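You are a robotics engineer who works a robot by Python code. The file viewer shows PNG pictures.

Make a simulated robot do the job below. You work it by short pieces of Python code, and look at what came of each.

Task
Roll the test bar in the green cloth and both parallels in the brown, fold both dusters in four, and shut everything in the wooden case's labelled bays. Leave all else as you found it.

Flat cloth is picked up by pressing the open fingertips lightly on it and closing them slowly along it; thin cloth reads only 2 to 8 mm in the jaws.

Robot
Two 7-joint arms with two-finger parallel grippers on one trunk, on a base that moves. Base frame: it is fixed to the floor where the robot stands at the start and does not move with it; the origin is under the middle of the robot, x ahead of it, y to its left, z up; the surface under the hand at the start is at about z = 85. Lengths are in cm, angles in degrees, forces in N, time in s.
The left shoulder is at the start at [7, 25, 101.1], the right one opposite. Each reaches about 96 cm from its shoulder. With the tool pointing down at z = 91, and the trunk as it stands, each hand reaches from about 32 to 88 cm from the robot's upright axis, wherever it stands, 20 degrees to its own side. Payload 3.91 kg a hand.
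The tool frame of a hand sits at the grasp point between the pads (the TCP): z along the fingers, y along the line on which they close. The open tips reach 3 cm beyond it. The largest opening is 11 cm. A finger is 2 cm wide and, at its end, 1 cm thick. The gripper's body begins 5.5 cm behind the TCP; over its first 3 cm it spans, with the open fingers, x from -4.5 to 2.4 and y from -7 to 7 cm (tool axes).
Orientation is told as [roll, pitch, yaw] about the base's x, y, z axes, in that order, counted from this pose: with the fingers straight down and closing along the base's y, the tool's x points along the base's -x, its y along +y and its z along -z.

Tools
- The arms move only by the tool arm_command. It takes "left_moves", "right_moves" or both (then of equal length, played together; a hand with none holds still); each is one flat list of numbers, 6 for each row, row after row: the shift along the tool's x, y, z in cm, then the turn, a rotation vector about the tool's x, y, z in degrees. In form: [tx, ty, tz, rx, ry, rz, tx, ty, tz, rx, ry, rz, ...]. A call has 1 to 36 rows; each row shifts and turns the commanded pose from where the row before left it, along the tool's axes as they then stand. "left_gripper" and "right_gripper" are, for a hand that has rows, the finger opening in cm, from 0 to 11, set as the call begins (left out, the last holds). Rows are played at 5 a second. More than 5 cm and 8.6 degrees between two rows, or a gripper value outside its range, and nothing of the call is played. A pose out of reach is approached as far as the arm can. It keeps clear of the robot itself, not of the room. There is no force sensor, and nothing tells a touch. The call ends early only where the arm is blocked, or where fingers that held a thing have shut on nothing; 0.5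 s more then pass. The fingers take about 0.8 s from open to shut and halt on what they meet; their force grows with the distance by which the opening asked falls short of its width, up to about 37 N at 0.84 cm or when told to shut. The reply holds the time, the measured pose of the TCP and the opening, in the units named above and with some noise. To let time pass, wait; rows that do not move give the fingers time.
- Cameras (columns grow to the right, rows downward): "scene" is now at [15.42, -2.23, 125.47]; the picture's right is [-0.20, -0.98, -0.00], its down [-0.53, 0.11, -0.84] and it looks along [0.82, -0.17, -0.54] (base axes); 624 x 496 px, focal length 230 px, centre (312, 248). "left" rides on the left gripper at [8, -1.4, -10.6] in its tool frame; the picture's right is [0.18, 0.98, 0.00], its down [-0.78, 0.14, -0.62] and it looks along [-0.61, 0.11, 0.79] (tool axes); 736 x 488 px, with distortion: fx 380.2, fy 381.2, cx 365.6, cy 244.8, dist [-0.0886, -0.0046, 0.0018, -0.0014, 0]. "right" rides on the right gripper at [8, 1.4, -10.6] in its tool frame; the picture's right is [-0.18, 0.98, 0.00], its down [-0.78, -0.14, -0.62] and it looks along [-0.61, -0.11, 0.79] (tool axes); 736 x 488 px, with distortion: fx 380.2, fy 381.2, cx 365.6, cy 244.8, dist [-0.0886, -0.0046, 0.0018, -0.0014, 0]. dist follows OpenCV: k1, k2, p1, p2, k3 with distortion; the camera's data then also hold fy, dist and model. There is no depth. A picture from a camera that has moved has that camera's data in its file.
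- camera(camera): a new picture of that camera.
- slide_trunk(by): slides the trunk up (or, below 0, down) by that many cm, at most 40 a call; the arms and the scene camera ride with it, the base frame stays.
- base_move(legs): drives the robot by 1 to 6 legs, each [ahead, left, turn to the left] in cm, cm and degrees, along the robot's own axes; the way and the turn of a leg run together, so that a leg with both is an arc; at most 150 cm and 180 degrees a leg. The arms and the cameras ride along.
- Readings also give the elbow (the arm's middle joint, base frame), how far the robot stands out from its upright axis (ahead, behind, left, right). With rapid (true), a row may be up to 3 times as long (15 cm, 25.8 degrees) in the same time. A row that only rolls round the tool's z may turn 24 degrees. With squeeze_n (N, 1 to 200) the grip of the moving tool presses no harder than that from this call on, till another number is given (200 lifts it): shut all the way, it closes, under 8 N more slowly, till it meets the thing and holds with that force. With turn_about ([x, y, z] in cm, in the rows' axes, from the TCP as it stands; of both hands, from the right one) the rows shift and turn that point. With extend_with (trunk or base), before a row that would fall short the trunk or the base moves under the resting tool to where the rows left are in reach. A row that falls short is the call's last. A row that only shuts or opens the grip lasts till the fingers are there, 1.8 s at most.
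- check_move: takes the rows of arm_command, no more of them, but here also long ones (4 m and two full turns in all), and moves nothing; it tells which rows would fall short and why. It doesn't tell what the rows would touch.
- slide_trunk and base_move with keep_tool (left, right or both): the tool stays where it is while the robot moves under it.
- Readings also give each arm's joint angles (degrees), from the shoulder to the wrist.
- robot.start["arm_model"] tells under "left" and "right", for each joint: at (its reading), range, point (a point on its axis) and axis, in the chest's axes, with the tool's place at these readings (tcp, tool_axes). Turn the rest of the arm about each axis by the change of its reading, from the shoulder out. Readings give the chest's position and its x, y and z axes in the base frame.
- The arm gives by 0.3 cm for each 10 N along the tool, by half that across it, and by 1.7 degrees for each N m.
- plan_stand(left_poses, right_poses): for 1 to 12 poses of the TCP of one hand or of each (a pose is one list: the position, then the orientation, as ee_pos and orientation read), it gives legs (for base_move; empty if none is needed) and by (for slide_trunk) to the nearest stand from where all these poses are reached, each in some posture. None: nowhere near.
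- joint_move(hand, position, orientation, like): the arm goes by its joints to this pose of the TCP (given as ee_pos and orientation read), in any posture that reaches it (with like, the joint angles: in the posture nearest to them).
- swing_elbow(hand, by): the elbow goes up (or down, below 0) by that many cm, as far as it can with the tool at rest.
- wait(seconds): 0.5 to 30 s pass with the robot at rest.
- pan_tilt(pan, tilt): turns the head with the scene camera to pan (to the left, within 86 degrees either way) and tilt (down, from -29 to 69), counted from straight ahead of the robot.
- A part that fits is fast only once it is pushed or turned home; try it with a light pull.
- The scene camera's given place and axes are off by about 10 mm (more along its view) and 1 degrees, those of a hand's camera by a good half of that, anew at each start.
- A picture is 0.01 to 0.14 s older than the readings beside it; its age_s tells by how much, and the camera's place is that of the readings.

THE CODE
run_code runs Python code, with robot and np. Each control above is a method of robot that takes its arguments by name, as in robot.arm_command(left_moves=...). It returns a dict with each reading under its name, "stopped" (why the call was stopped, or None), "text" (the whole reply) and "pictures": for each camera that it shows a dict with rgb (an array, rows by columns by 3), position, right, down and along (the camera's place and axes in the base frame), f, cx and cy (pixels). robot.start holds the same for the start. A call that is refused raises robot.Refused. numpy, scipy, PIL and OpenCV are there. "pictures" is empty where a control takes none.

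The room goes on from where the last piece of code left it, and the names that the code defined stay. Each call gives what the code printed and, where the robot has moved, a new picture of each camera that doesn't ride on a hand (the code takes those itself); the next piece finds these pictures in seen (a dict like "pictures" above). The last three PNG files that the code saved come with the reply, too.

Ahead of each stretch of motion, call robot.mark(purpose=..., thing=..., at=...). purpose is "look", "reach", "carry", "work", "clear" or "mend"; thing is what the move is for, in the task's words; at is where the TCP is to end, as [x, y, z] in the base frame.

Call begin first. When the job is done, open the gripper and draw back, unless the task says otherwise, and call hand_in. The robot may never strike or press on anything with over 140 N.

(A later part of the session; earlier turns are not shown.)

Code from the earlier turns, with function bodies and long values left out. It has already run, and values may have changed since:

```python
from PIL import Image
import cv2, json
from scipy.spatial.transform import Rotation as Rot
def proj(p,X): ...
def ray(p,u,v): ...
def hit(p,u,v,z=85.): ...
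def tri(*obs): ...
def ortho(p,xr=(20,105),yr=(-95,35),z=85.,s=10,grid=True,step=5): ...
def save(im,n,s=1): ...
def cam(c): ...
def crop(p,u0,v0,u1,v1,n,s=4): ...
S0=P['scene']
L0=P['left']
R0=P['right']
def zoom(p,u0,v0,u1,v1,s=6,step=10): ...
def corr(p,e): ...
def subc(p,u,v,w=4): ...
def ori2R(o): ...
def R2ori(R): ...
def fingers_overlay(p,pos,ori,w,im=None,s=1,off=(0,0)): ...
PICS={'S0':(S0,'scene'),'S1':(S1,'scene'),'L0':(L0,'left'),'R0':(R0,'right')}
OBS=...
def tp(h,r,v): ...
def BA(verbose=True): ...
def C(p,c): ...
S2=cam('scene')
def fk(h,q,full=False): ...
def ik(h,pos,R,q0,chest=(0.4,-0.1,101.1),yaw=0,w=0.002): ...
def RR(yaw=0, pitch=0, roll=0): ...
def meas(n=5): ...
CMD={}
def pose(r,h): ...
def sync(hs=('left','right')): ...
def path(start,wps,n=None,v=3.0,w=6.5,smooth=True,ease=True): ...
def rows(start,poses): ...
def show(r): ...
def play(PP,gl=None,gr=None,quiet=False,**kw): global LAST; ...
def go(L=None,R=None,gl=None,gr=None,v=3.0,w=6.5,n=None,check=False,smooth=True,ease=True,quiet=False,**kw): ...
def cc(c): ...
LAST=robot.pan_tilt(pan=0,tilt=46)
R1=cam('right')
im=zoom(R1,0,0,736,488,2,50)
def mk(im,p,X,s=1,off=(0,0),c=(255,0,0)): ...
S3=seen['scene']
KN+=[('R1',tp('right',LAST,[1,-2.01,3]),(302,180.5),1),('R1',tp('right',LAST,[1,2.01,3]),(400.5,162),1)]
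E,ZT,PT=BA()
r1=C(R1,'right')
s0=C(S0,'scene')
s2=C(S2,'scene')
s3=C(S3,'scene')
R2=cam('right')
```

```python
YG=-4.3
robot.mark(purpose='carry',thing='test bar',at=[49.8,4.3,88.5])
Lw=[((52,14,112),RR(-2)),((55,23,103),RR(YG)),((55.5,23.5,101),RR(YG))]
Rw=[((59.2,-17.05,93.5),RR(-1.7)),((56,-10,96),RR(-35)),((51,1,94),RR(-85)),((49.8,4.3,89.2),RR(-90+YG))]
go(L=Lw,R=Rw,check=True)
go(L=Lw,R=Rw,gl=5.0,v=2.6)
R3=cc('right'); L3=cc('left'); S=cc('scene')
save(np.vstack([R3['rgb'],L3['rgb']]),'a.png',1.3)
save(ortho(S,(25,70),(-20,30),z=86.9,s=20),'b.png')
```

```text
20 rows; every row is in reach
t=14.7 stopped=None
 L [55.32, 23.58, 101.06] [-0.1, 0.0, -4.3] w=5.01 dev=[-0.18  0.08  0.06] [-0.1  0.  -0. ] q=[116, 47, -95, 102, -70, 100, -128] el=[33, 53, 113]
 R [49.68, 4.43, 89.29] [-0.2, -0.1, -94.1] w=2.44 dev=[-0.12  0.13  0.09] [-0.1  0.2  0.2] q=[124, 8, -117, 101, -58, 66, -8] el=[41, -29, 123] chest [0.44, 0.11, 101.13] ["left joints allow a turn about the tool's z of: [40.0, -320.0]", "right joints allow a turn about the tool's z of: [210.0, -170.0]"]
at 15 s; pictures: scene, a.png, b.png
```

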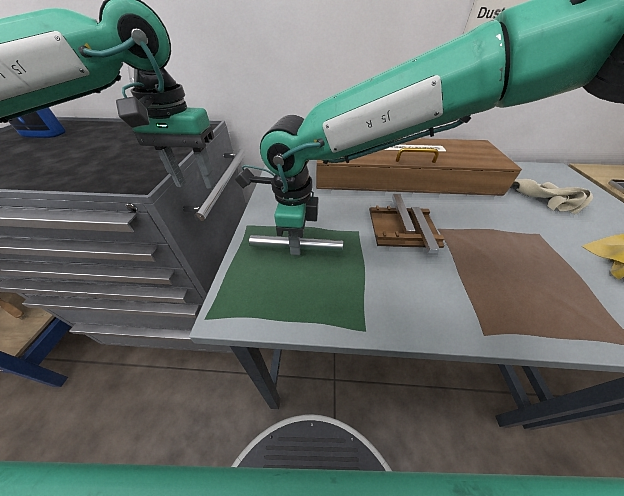

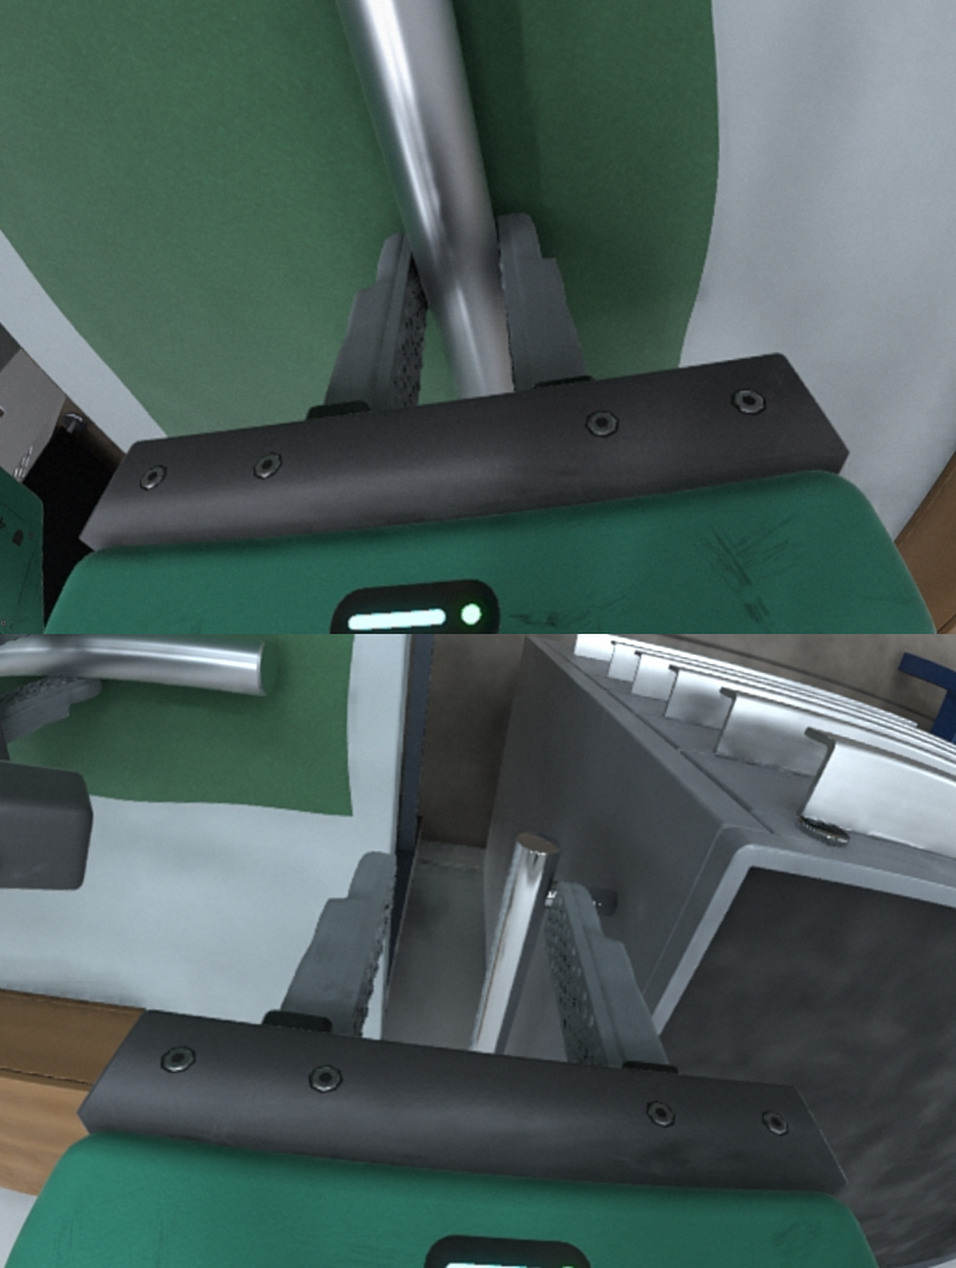

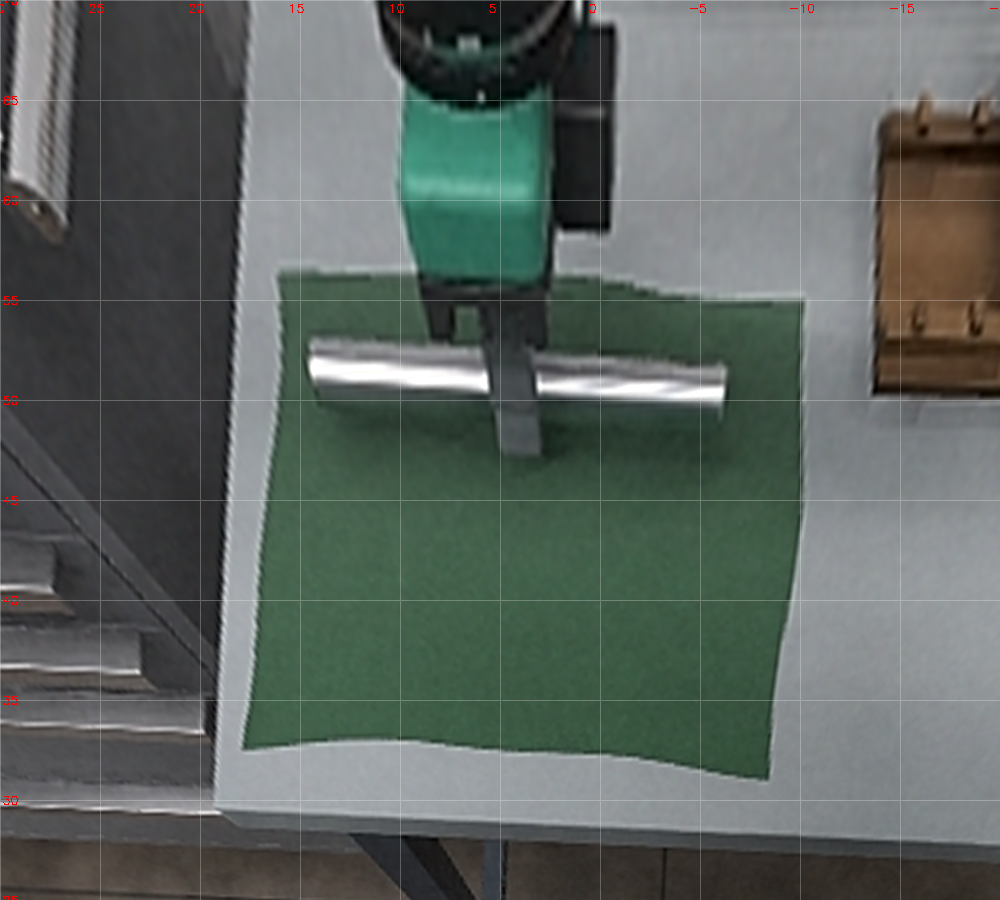

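```python
print('wall',hit(L3,345,181,0),hit(L3,345,163,0))
print('far edge by right cam',[hit(R3,u,v,85.0).round(2) for u,v in((546,5),(552,130),(524,275))])
print('bar end by left cam',hit(L3,204,28,87.2).round(2),'cloth left edge',hit(L3,269,30,85).round(2),hit(L3,270.5,139,85).round(2))
print('bar end tri',tri((L3,205,28),(S,248.5,240.5)))
im=zoom(S,230,200,380,270,8); fingers_overlay(S,LAST['right_ee_pos'],LAST['right_orientation'],2.44,im,8,(230,200))
mk(im,S,[tp('right',LAST,[x,0,2.1]) for x in(-10,10)],8,(230,200))
im2=zoom(S,130,130,280,200,8); fingers_overlay(S,LAST['left_ee_pos'],LAST['left_orientation'],5,im2,8,(130,130))
save(np.vstack([im,im2]),'a.png')
```

```text
wall [107.84479557  22.41646304   0.        ] [101.36431539  21.94404022   0.        ]
far edge by right cam [array([58.08,  9.37, 85.  ]), array([58.25,  4.52, 85.  ]), array([56.97, -3.59, 85.  ])]
bar end by left cam [51.02 13.72 87.2 ] cloth left edge [51.22 17.09 85.  ] [58.64 16.96 85.  ]
bar end tri (array([50.81, 14.09, 87.51]), array([0.24, 0.24]))
at 15 s; pictures: a.png
```

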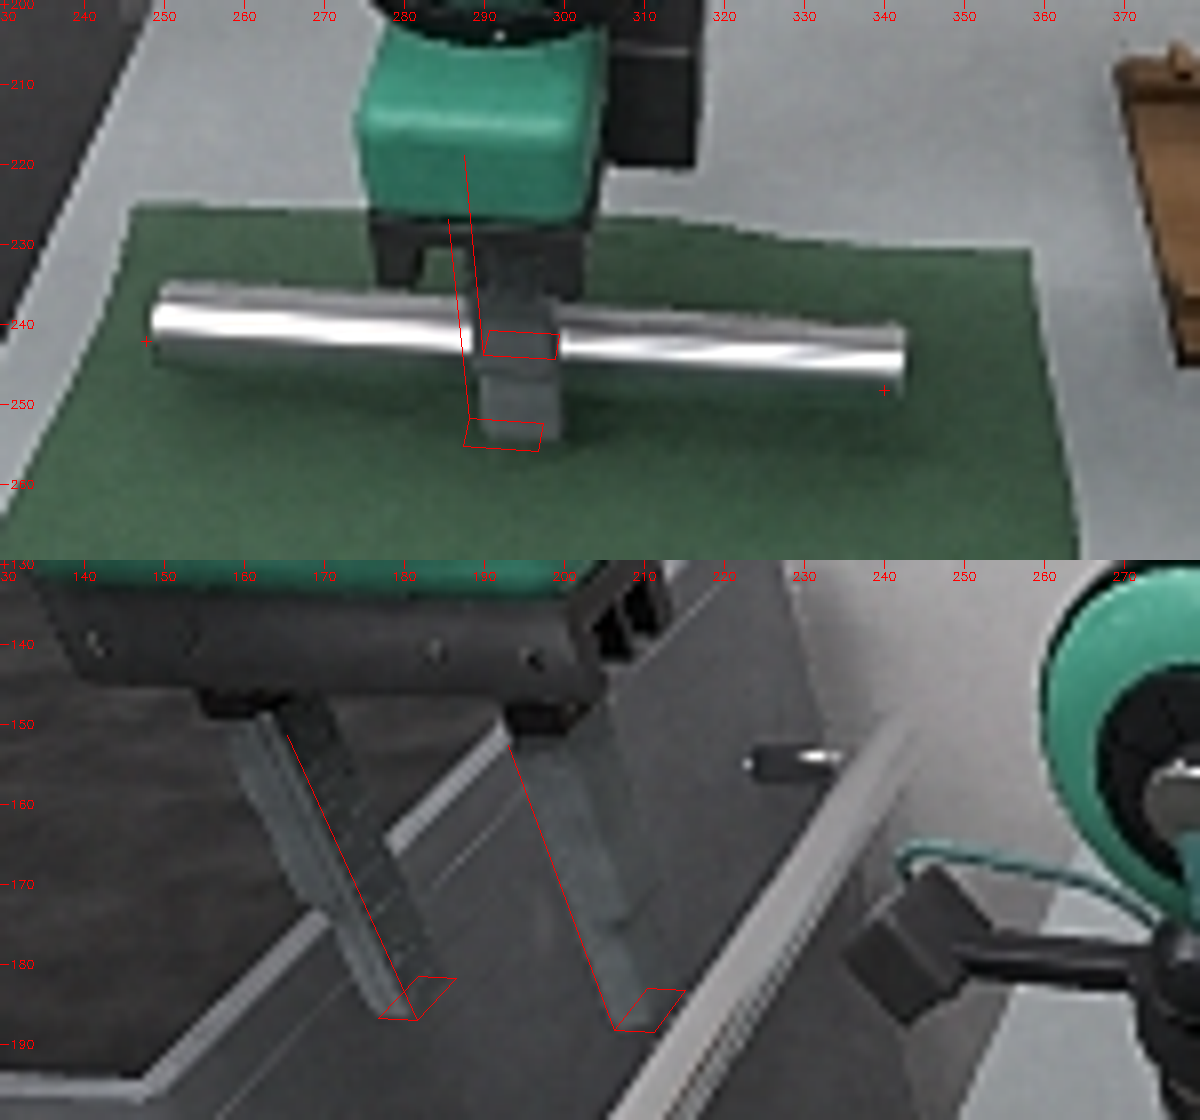

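```python
go(R=[((49.8,4.3,88.25),None)],v=0.5)
R4=cc('right'); L4=cc('left'); S=cc('scene')
print('bar end tri',tri((L4,205,28),(S,248.5,240.5)))
save(np.vstack([R4['rgb'],L4['rgb']]),'a.png',1.3)
save(zoom(S,230,200,380,270,8),'b.png')
```

```text
t=16.0 stopped=None
 L [55.36, 23.58, 101.03] [-0.1, 0.0, -4.4] w=5.01 dev=[-0.14  0.08  0.03] [-0.1  0.  -0.1] q=[116, 47, -95, 102, -70, 100, -128] el=[33, 53, 113]
 R [49.71, 4.47, 88.35] [-0.2, -0.1, -94.1] w=2.44 dev=[-0.09  0.17  0.1 ] [-0.1  0.2  0.2] q=[123, 8, -118, 102, -59, 65, -8] el=[41, -29, 122] chest [0.44, 0.11, 101.13] ["right joints allow a turn about the tool's z of: [210.0, -170.0]"]
bar end tri (array([50.85, 14.1 , 87.47]), array([0.24, 0.24]))
at 16 s; pictures: scene, a.png, b.png
```

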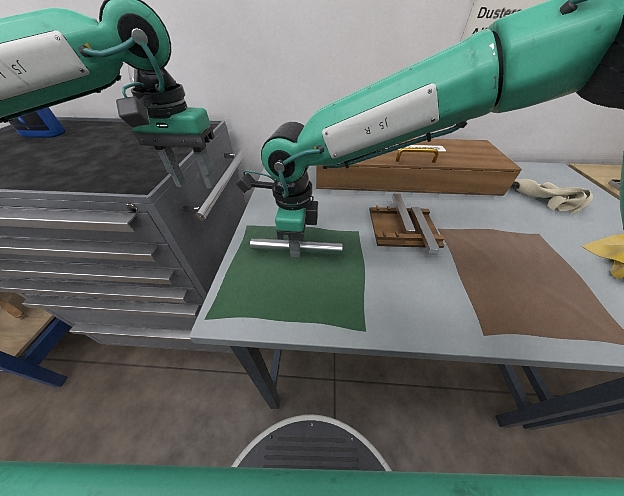

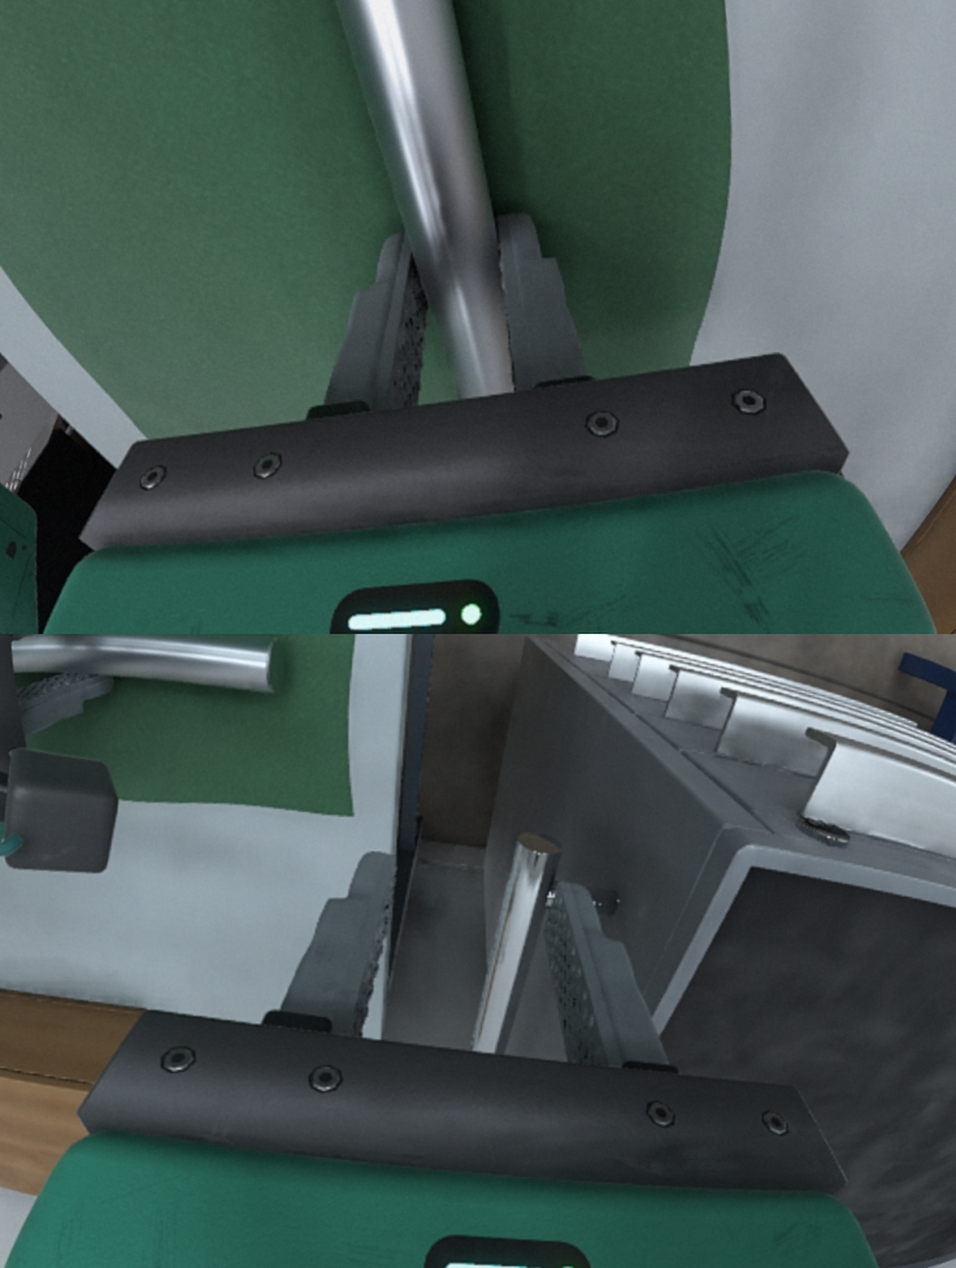

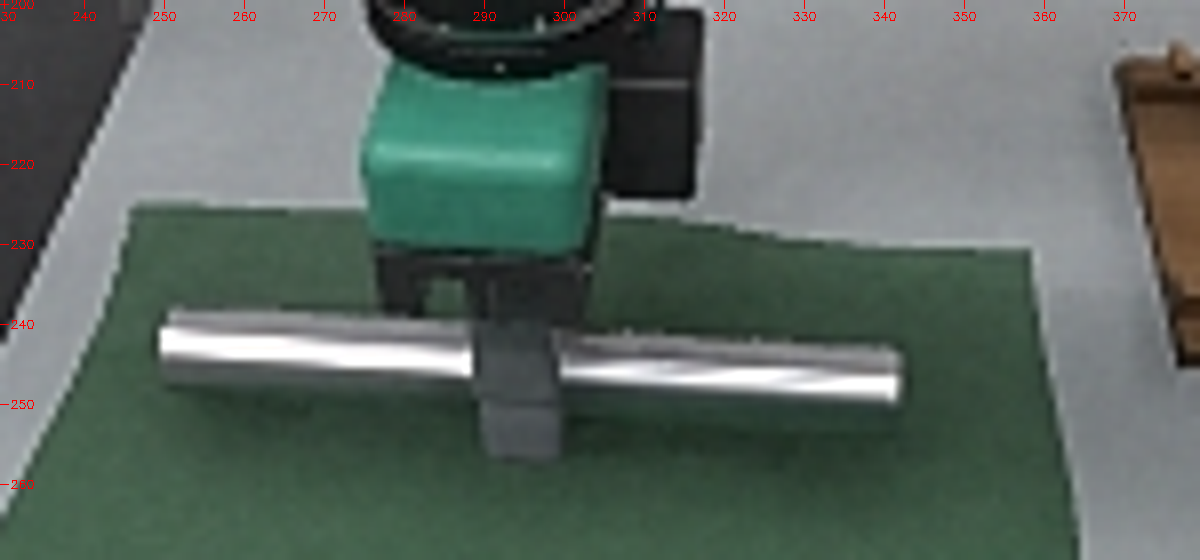

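```python
print('bar end tri',tri((L4,211,25.5),(S,249.5,243.3)))
go(R=[((49.8,4.3,87.9),None)],v=0.5)
S=cc('scene'); L5=cc('left')
save(np.vstack([zoom(S,230,200,380,270,8),zoom(L4,130,0,280,60,8),zoom(L5,130,0,280,60,8)]),'b.png')
```

```text
bar end tri (array([50.87, 14.09, 86.54]), array([0.19, 0.19]))
t=16.5 stopped=None
 L [55.34, 23.57, 101.05] [-0.1, 0.0, -4.4] w=5.01 dev=[-0.16  0.07  0.05] [-0.1  0.  -0.1] q=[116, 47, -95, 102, -70, 100, -128] el=[33, 53, 113]
 R [49.73, 4.34, 88.13] [-0.2, 0.0, -94.1] w=2.44 dev=[-0.07  0.04  0.23] [0.  0.2 0.2] q=[123, 8, -118, 102, -59, 65, -8] el=[41, -29, 122] chest [0.43, 0.1, 101.14] ["right joints allow a turn about the tool's z of: [210.0, -170.0]"]
at 16 s; pictures: scene, b.png
```

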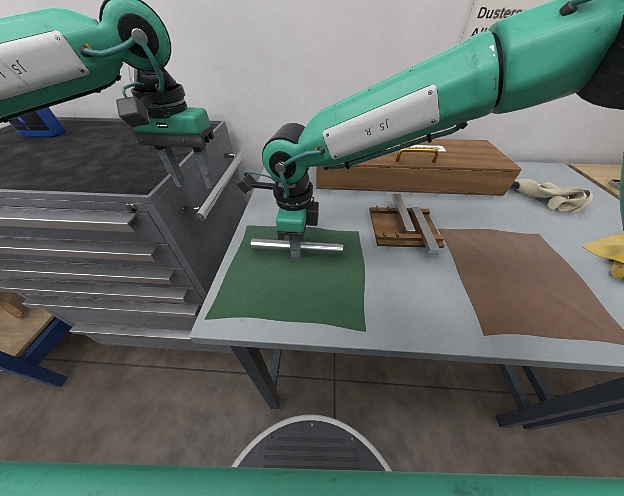

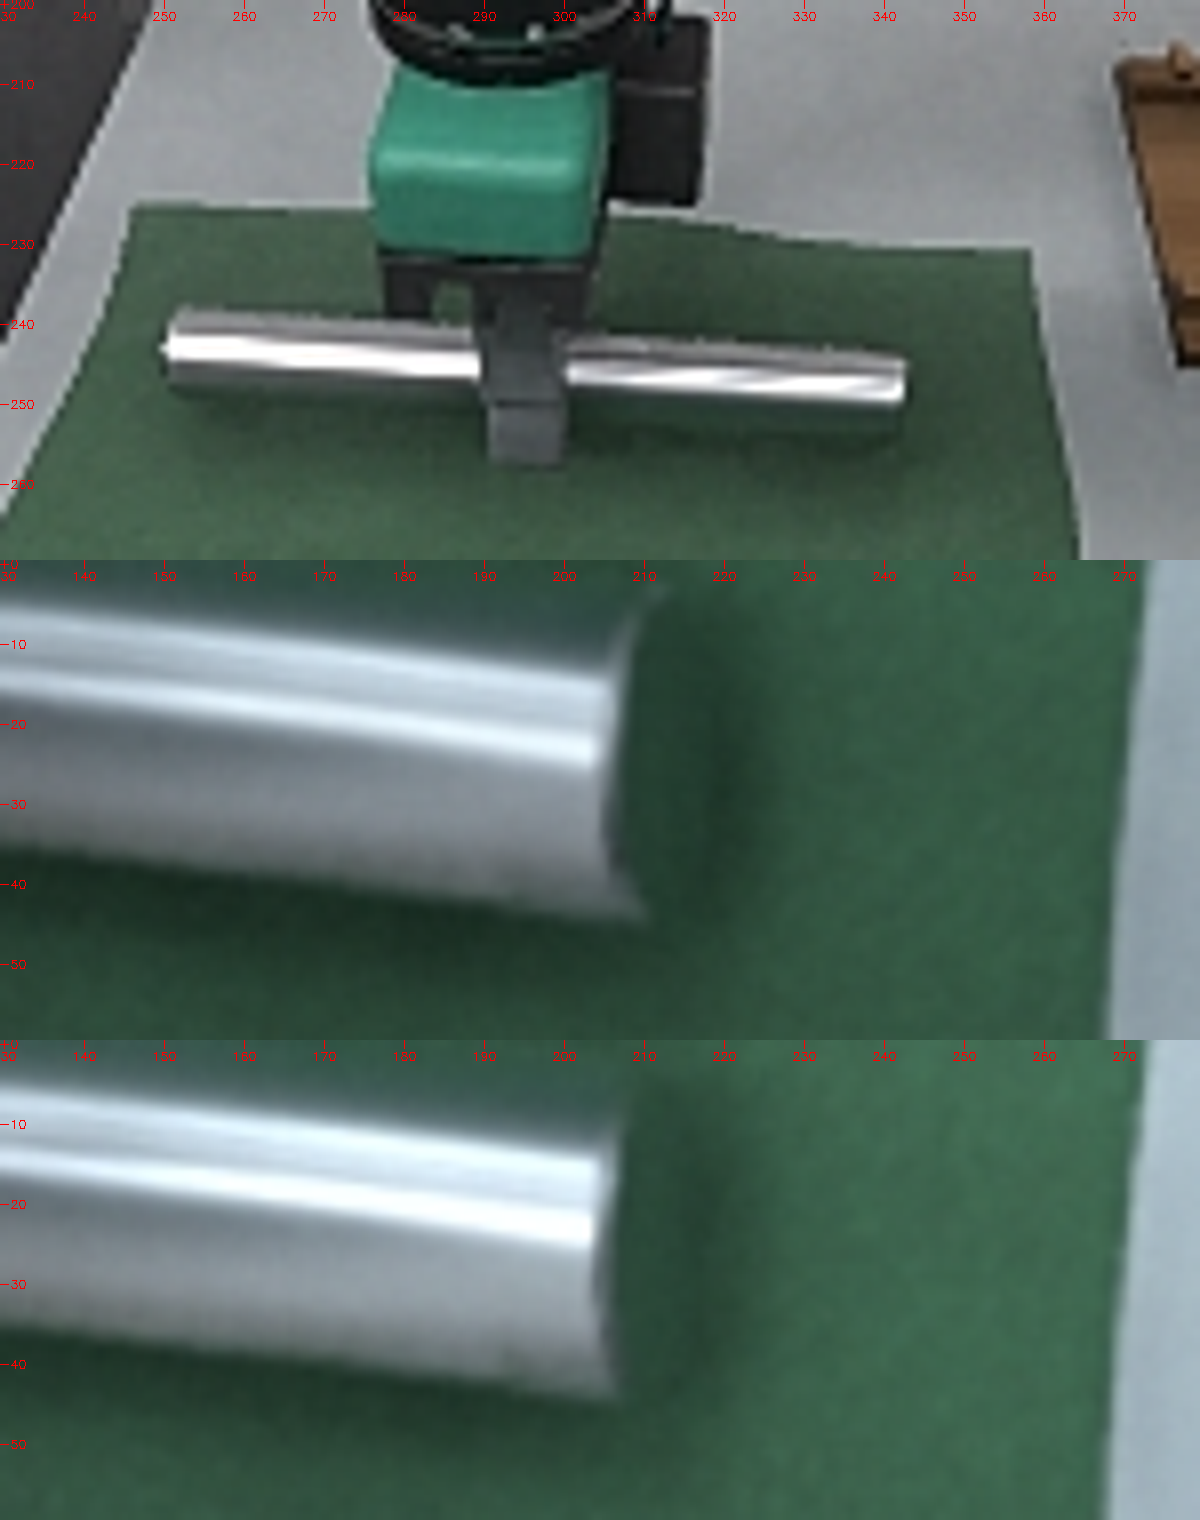

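```python
robot.mark(purpose='clear',thing='test bar',at=[49.8,4.3,92])
go(R=[((49.8,4.3,88.0),None)],gr=3.6,n=1,quiet=True)
robot.mark(purpose='reach',thing='green cloth',at=[56.8,-5.0,87.8])
Rw=[((49.8,4.3,92.5),RR(-90+YG)),((53,-2,94.5),RR(-50)),((56.8,-5.1,92),RR(YG))]
Lw=[((56,22.5,100.5),RR(YG)),((57.5,17,97),RR(YG)),((57.9,11.3,92),RR(YG))]
n=path(CMD['right'],Rw)
PP={'right':path(CMD['right'],Rw,n)}; PP['left']=[CMD['left']]*(n-11)+path(CMD['left'],Lw,11)
play(PP,gl=3.6)
R4=cc('right'); L4=cc('left'); S=cc('scene')
save(np.vstack([R4['rgb'],L4['rgb']]),'a.png',1.3)
save(np.hstack([ortho(L4,(45,65),(-5,22),z=84.9,s=25,step=2),ortho(R4,(45,65),(-15,12),z=84.8,s=25,step=2)]),'b.png')
```

```text
t=22.5 stopped=None
 L [57.8, 11.43, 92.11] [-0.2, 0.1, -4.4] w=3.61 dev=[-0.1   0.13  0.11] [-0.2  0.1 -0.1] q=[108, 32, -98, 99, -75, 89, -119] el=[40, 44, 112]
 R [56.66, -4.92, 92.12] [0.0, 0.1, -4.6] w=3.64 dev=[-0.14  0.18  0.12] [ 0.   0.1 -0.3] q=[114, 23, -106, 97, -69, 82, -106] el=[42, -39, 116] chest [0.43, 0.05, 101.16] ["left joints allow a turn about the tool's z of: [50.0, -310.0]", "right joints allow a turn about the tool's z of: [300.0, -70.0]"]
at 23 s; pictures: scene, a.png, b.png
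```

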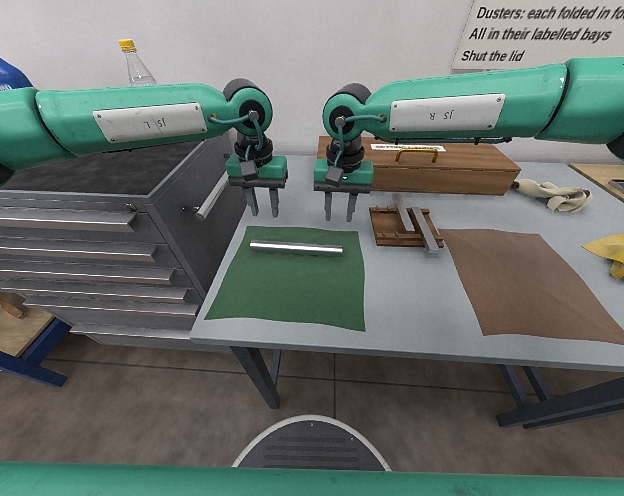

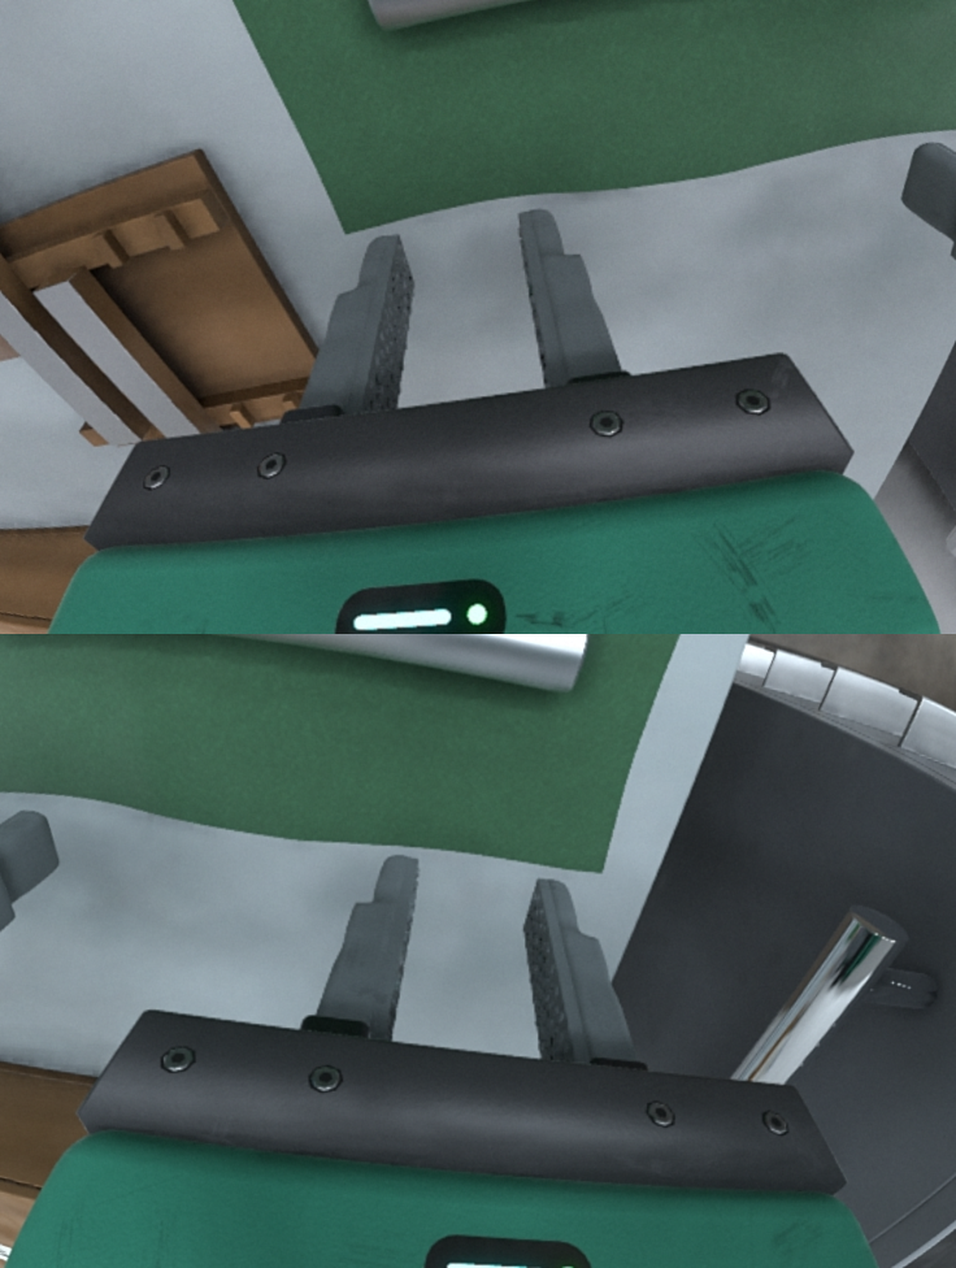

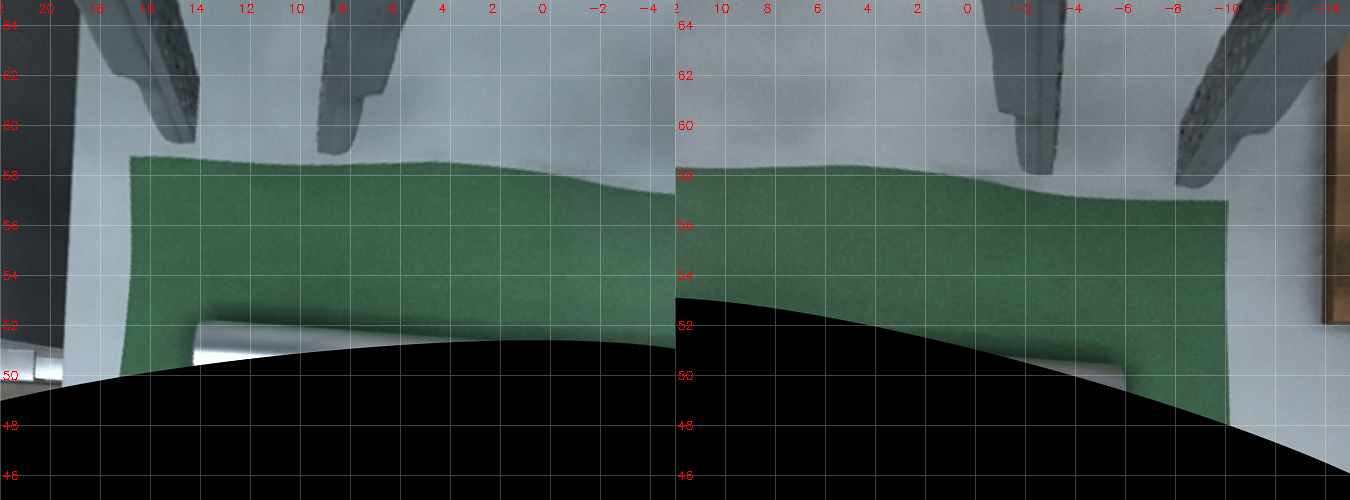

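```python
def touch(hs,zmin,step=0.2,thr=0.13,base=None,**kw):
    # lower in small steps until the told height stays behind the aim
    base=base or {h:0.11 for h in hs}; live=list(hs)
    while live:
        a={}
        for h in live: a['L' if h=='left' else 'R']=[(CMD[h][0]-[0,0,step],None)]
        r=go(**a,n=1,quiet=True,**kw)
        for h in list(live):
            d=r[h+'_ee_pos'][2]-CMD[h][0][2]-base[h]; print(h,round(CMD[h][0][2],2),r[h+'_ee_pos'][2],round(d,2))
            if d>thr or CMD[h][0][2]<=zmin+1e-6: live.remove(h)
    return r
r=go(L=[((58.0,11.3,87.85),None)],R=[((56.75,-5.1,87.7),None)],v=1.0)
```

```text
t=24.2 stopped=None
 L [57.81, 11.37, 87.95] [-0.2, 0.1, -4.4] w=3.61 dev=[-0.19  0.07  0.1 ] [-0.2  0.1 -0.1] q=[105, 32, -100, 100, -78, 86, -118] el=[41, 44, 110]
 R [56.64, -5.0, 88.21] [0.2, 0.0, -4.1] w=3.64 dev=[-0.11  0.1   0.51] [ 0.2 -0.   0.2] q=[112, 23, -108, 98, -71, 78, -106] el=[42, -39, 114] chest [0.38, 0.01, 101.07] ["left joints allow a turn about the tool's z of: [50.0, -310.0]", "right joints allow a turn about the tool's z of: [300.0, -70.0]"]
at 24 s; pictures: scene
```

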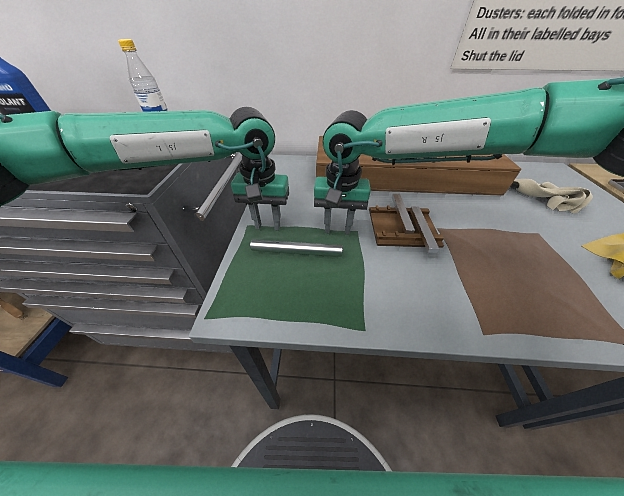

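```python
r=go(L=[((58.0,11.3,87.6),None)],R=[((56.75,-5.1,87.95),None)],n=1)
if r['left_ee_pos'][2]-CMD['left'][0][2]<0.22: r=touch(['left'],87.0,step=0.15,thr=0.1); show(r)
R4=cc('right'); L4=cc('left')
save(np.vstack([R4['rgb'][:300,150:600],L4['rgb'][:300,150:600]]),'a.png',2)
```

```text
t=24.7 stopped=None
 L [57.81, 11.36, 87.79] [-0.2, 0.0, -4.4] w=3.64 dev=[-0.19  0.06  0.19] [-0.2  0.  -0.1] q=[104, 32, -100, 100, -78, 85, -118] el=[41, 45, 109]
 R [56.64, -5.01, 88.22] [0.1, 0.1, -4.1] w=3.64 dev=[-0.11  0.09  0.27] [0.1 0.1 0.2] q=[112, 23, -108, 98, -71, 78, -106] el=[42, -39, 114] chest [0.4, 0.0, 101.05] ["left joints allow a turn about the tool's z of: [50.0, -310.0]", "right joints allow a turn about the tool's z of: [300.0, -70.0]"]
left 87.45 87.79 0.23
t=25.2 stopped=None
 L [57.85, 11.37, 87.79] [-0.2, 0.0, -4.4] w=3.61 dev=[-0.15  0.07  0.34] [-0.2  0.  -0.1] q=[104, 32, -100, 100, -78, 85, -118] el=[41, 45, 110]
 R [56.62, -4.99, 88.22] [0.1, 0.1, -4.1] w=3.64 dev=[-0.13  0.11  0.27] [0.1 0.1 0.2] q=[112, 23, -108, 98, -71, 78, -106] el=[42, -39, 114] chest [0.38, 0.0, 101.06] ["left joints allow a turn about the tool's z of: [50.0, -310.0]"]
at 25 s; pictures: scene, a.png
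```

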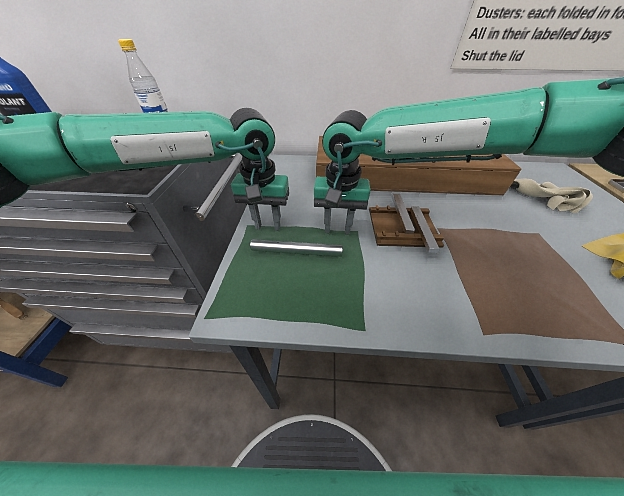

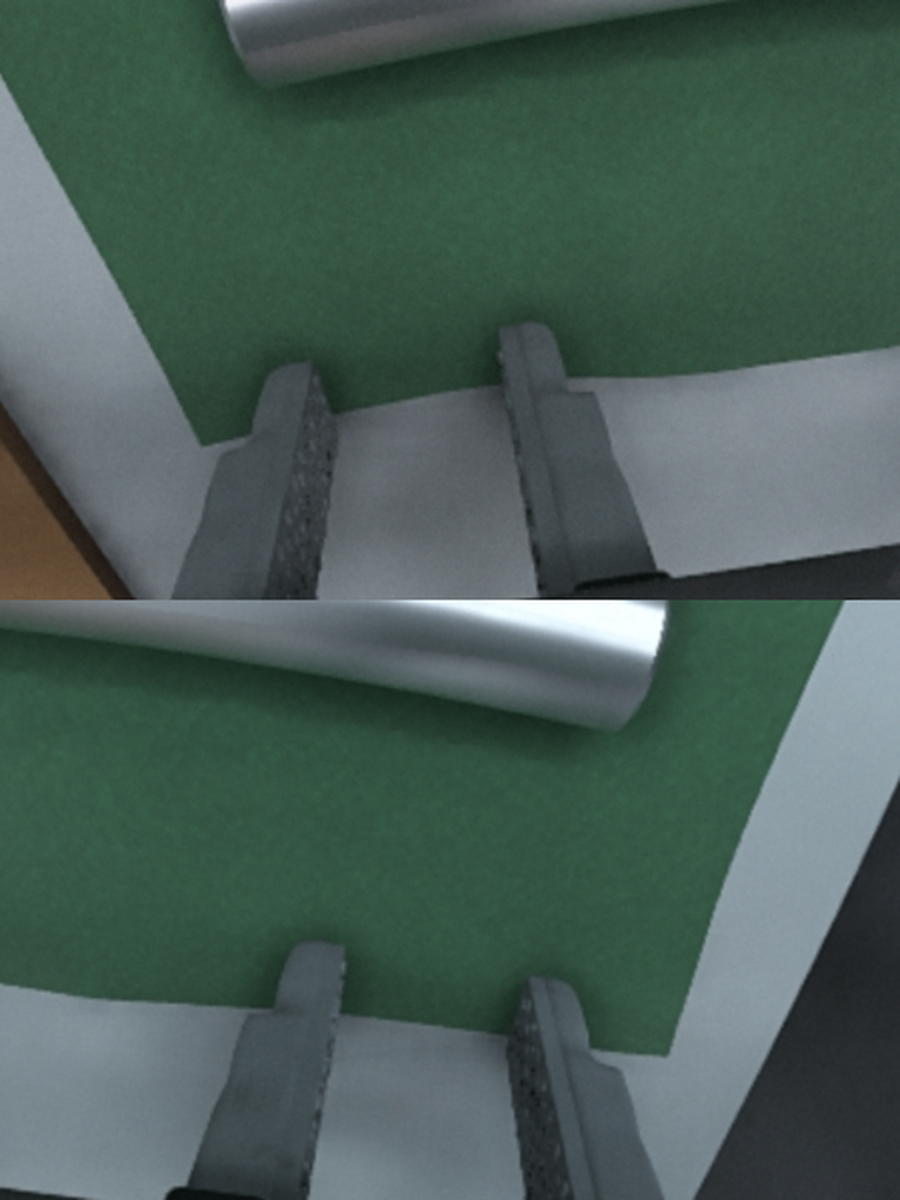

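```python
robot.mark(purpose='work',thing='green cloth',at=[56.8,-4.6,88])
r=go(L=[((57.95,10.8,87.52),None)],R=[((56.8,-4.6,87.95),None)],gl=0,gr=0,n=6,ease=False,squeeze_n=7)
R4=cc('right'); L4=cc('left')
save(np.vstack([R4['rgb'][:300,150:600],L4['rgb'][:300,150:600]]),'a.png',2)
```

```text
t=29.1 stopped=None
 L [57.81, 10.9, 87.78] [-0.3, 0.1, -4.1] w=0.2 dev=[-0.14  0.1   0.26] [-0.3  0.1  0.2] q=[104, 31, -100, 100, -78, 85, -117] el=[41, 44, 109]
 R [56.67, -4.52, 88.21] [0.0, 0.1, -4.1] w=0.2 dev=[-0.13  0.08  0.26] [0.  0.1 0.2] q=[112, 22, -108, 98, -71, 78, -105] el=[42, -38, 114] chest [0.39, 0.02, 101.05] ["left joints allow a turn about the tool's z of: [50.0, -310.0]", "right joints allow a turn about the tool's z of: [300.0, -70.0]"]
at 29 s; pictures: scene, a.png
```

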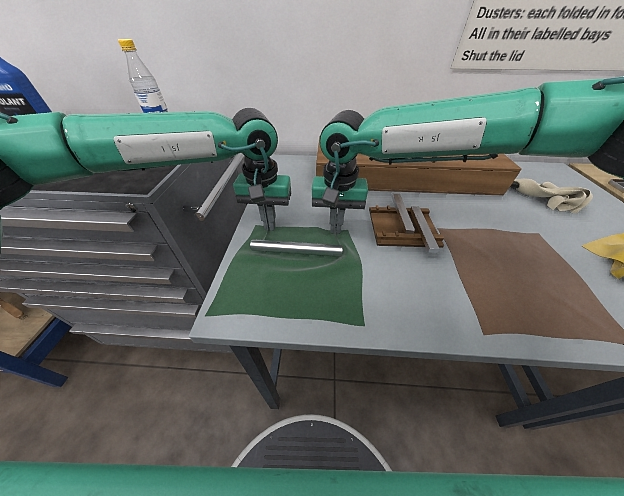

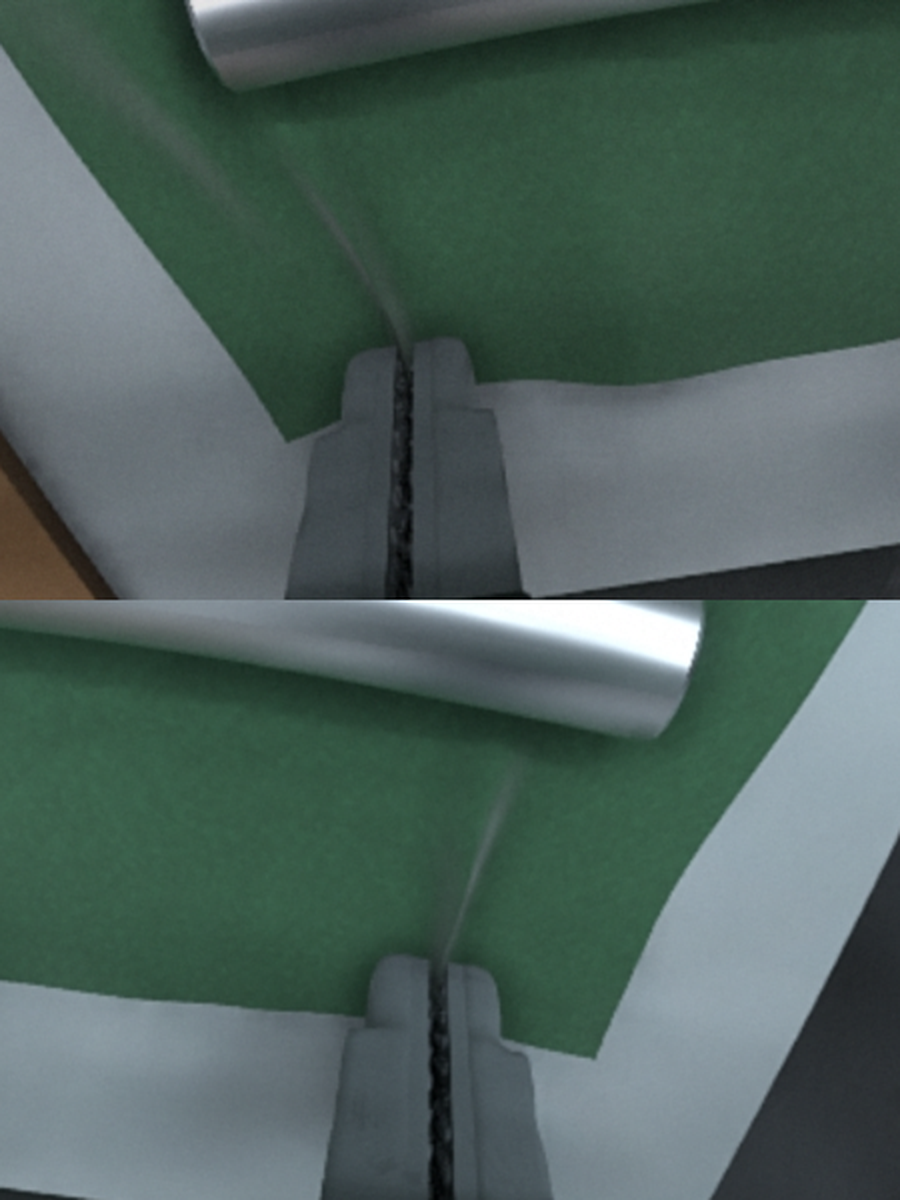

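```python
ZC={'left':84.79,'right':85.22}   # told height of the cloth-covered bench for each hand
def RY(yaw,pitch=0,roll=0,frame=0):
    return Rot.from_euler('z',frame,degrees=True).as_matrix()@RR(yaw,pitch,roll)
def fr(frame,v): return Rot.from_euler('z',frame,degrees=True).apply(v)
def at(P,R,pt): return (np.array(P,float)-R@np.array(pt,float),R)
arc=[(5.9,0.2,-3),(4.4,2.5,-12),(1.3,3.9,-25),(-1.2,3.0,-36),(-2.0,1.6,-42),(-2.2,0.5,-45)]
W={}
for h,bx in(('left',50.55),('right',49.35)):
    y0=CMD[h][0][1]-0.55; c=np.array([bx+0.12,y0,ZC[h]+1.27-0.1])
    W[h]=[at(c+fr(YG,[dx,0,dz]),RY(0,p,0,YG),[1,0,3]) for dx,dz,p in arc]
robot.mark(purpose='work',thing='green cloth',at=W['right'][-1][0].round(1).tolist())
go(L=W['left'],R=W['right'],check=True,v=1.2)
r=go(L=W['left'],R=W['right'],v=1.2,squeeze_n=20)
R4=cc('right'); L4=cc('left'); S=cc('scene')
save(np.vstack([R4['rgb'],L4['rgb']]),'a.png',1.3)
save(zoom(S,190,190,390,350,6),'b.png')
```

```text
16 rows; every row is in reach
t=32.6 stopped=None
 L [46.86, 10.63, 89.44] [-0.2, -45.0, -4.1] w=0.17 dev=[-0.21  0.11  0.15] [-0.1  0.   0.1] q=[111, 36, -106, 141, -127, 84, -74] el=[38, 47, 112]
 R [45.66, -4.79, 89.9] [0.1, -44.9, -4.3] w=0.17 dev=[-0.21  0.09  0.18] [0.1 0.1 0.1] q=[126, 16, -116, 136, -115, 80, -53] el=[39, -34, 123] chest [0.33, 0.04, 101.09] ["left joints allow a turn about the tool's z of: [130.0, -270.0]", "right joints allow a turn about the tool's z of: [240.0, -140.0]"]
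at 33 s; pictures: scene, a.png, b.png
```

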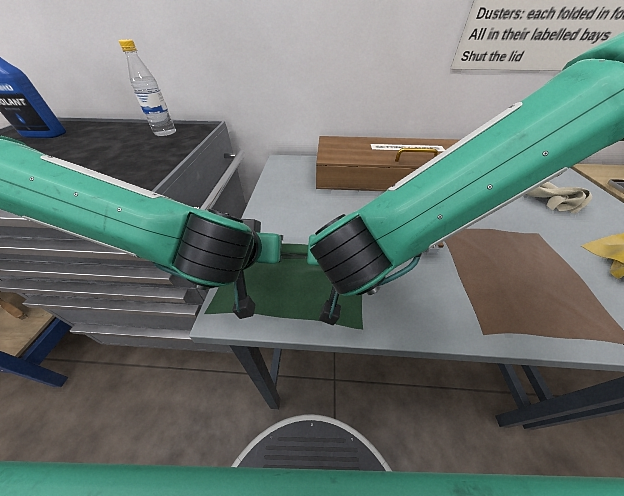

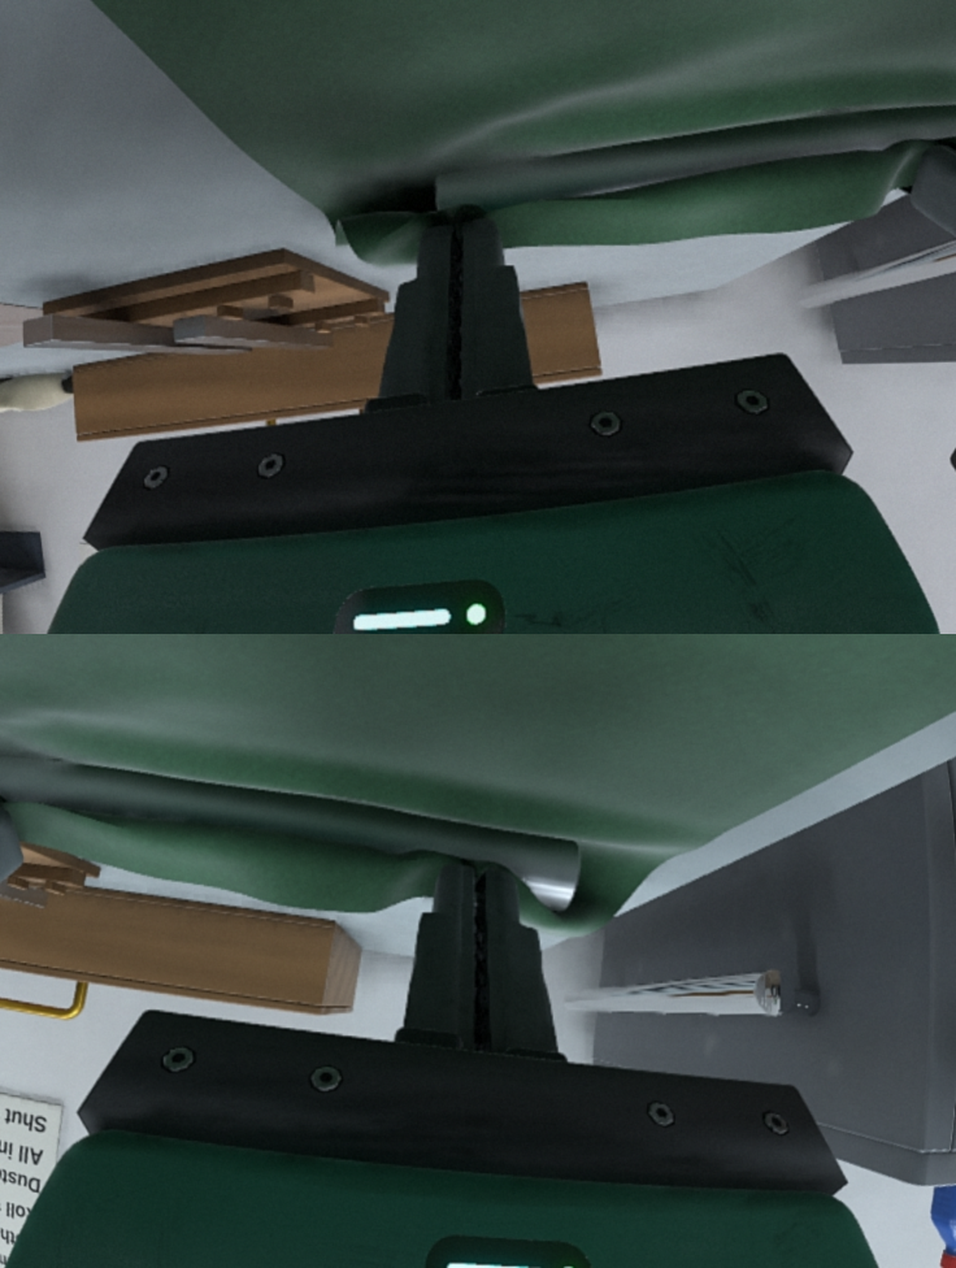

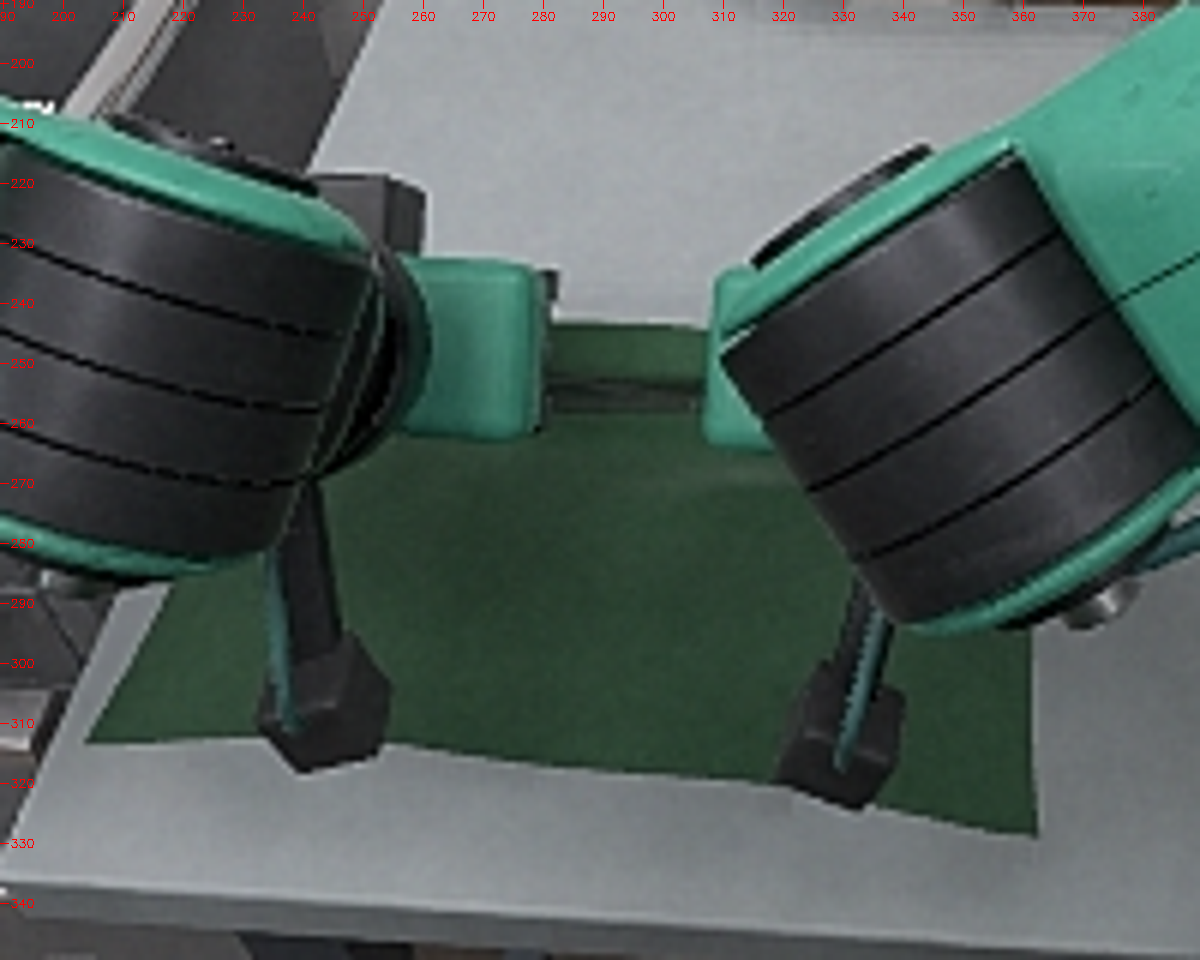

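```python
def bright(a,g=0.6): return (255*(a/255.)**g).astype(np.uint8)
def hv(p,box=(100,40,736,300),s=2,g=0.6):
    a=bright(p['rgb'][box[1]:box[3],box[0]:box[2]],g)[::-1,::-1]
    return np.array(Image.fromarray(np.ascontiguousarray(a)).resize((int(a.shape[1]*s),int(a.shape[0]*s)),Image.BICUBIC))
save(np.vstack([hv(L4,(0,20,600,300),2.4),hv(R4,(136,20,736,300),2.4)]),'a.png')
print('bar right end',tri((R4,336,148),(S,342,253))) 
for z in (86.0,86.3,86.6): print(z,hit(S,294,250.5,z),hit(R4,335,150,z),hit(L4,443,185,z))
```

```text
bar right end (array([49.65, -6.11, 84.95]), array([0.19, 0.19]))
86.0 [49.1340146   4.26457003 86.        ] [47.39159538 -5.45215975 86.        ] [49.80260329 13.91849253 86.        ]
86.3 [48.8499846   4.22806554 86.3       ] [46.66162896 -5.28039152 86.3       ] [48.8742622  13.70532356 86.3       ]
86.6 [48.5659546   4.19156104 86.6       ] [45.93166254 -5.10862329 86.6       ] [47.94592111 13.4921546  86.6       ]
at 33 s; pictures: a.png
```

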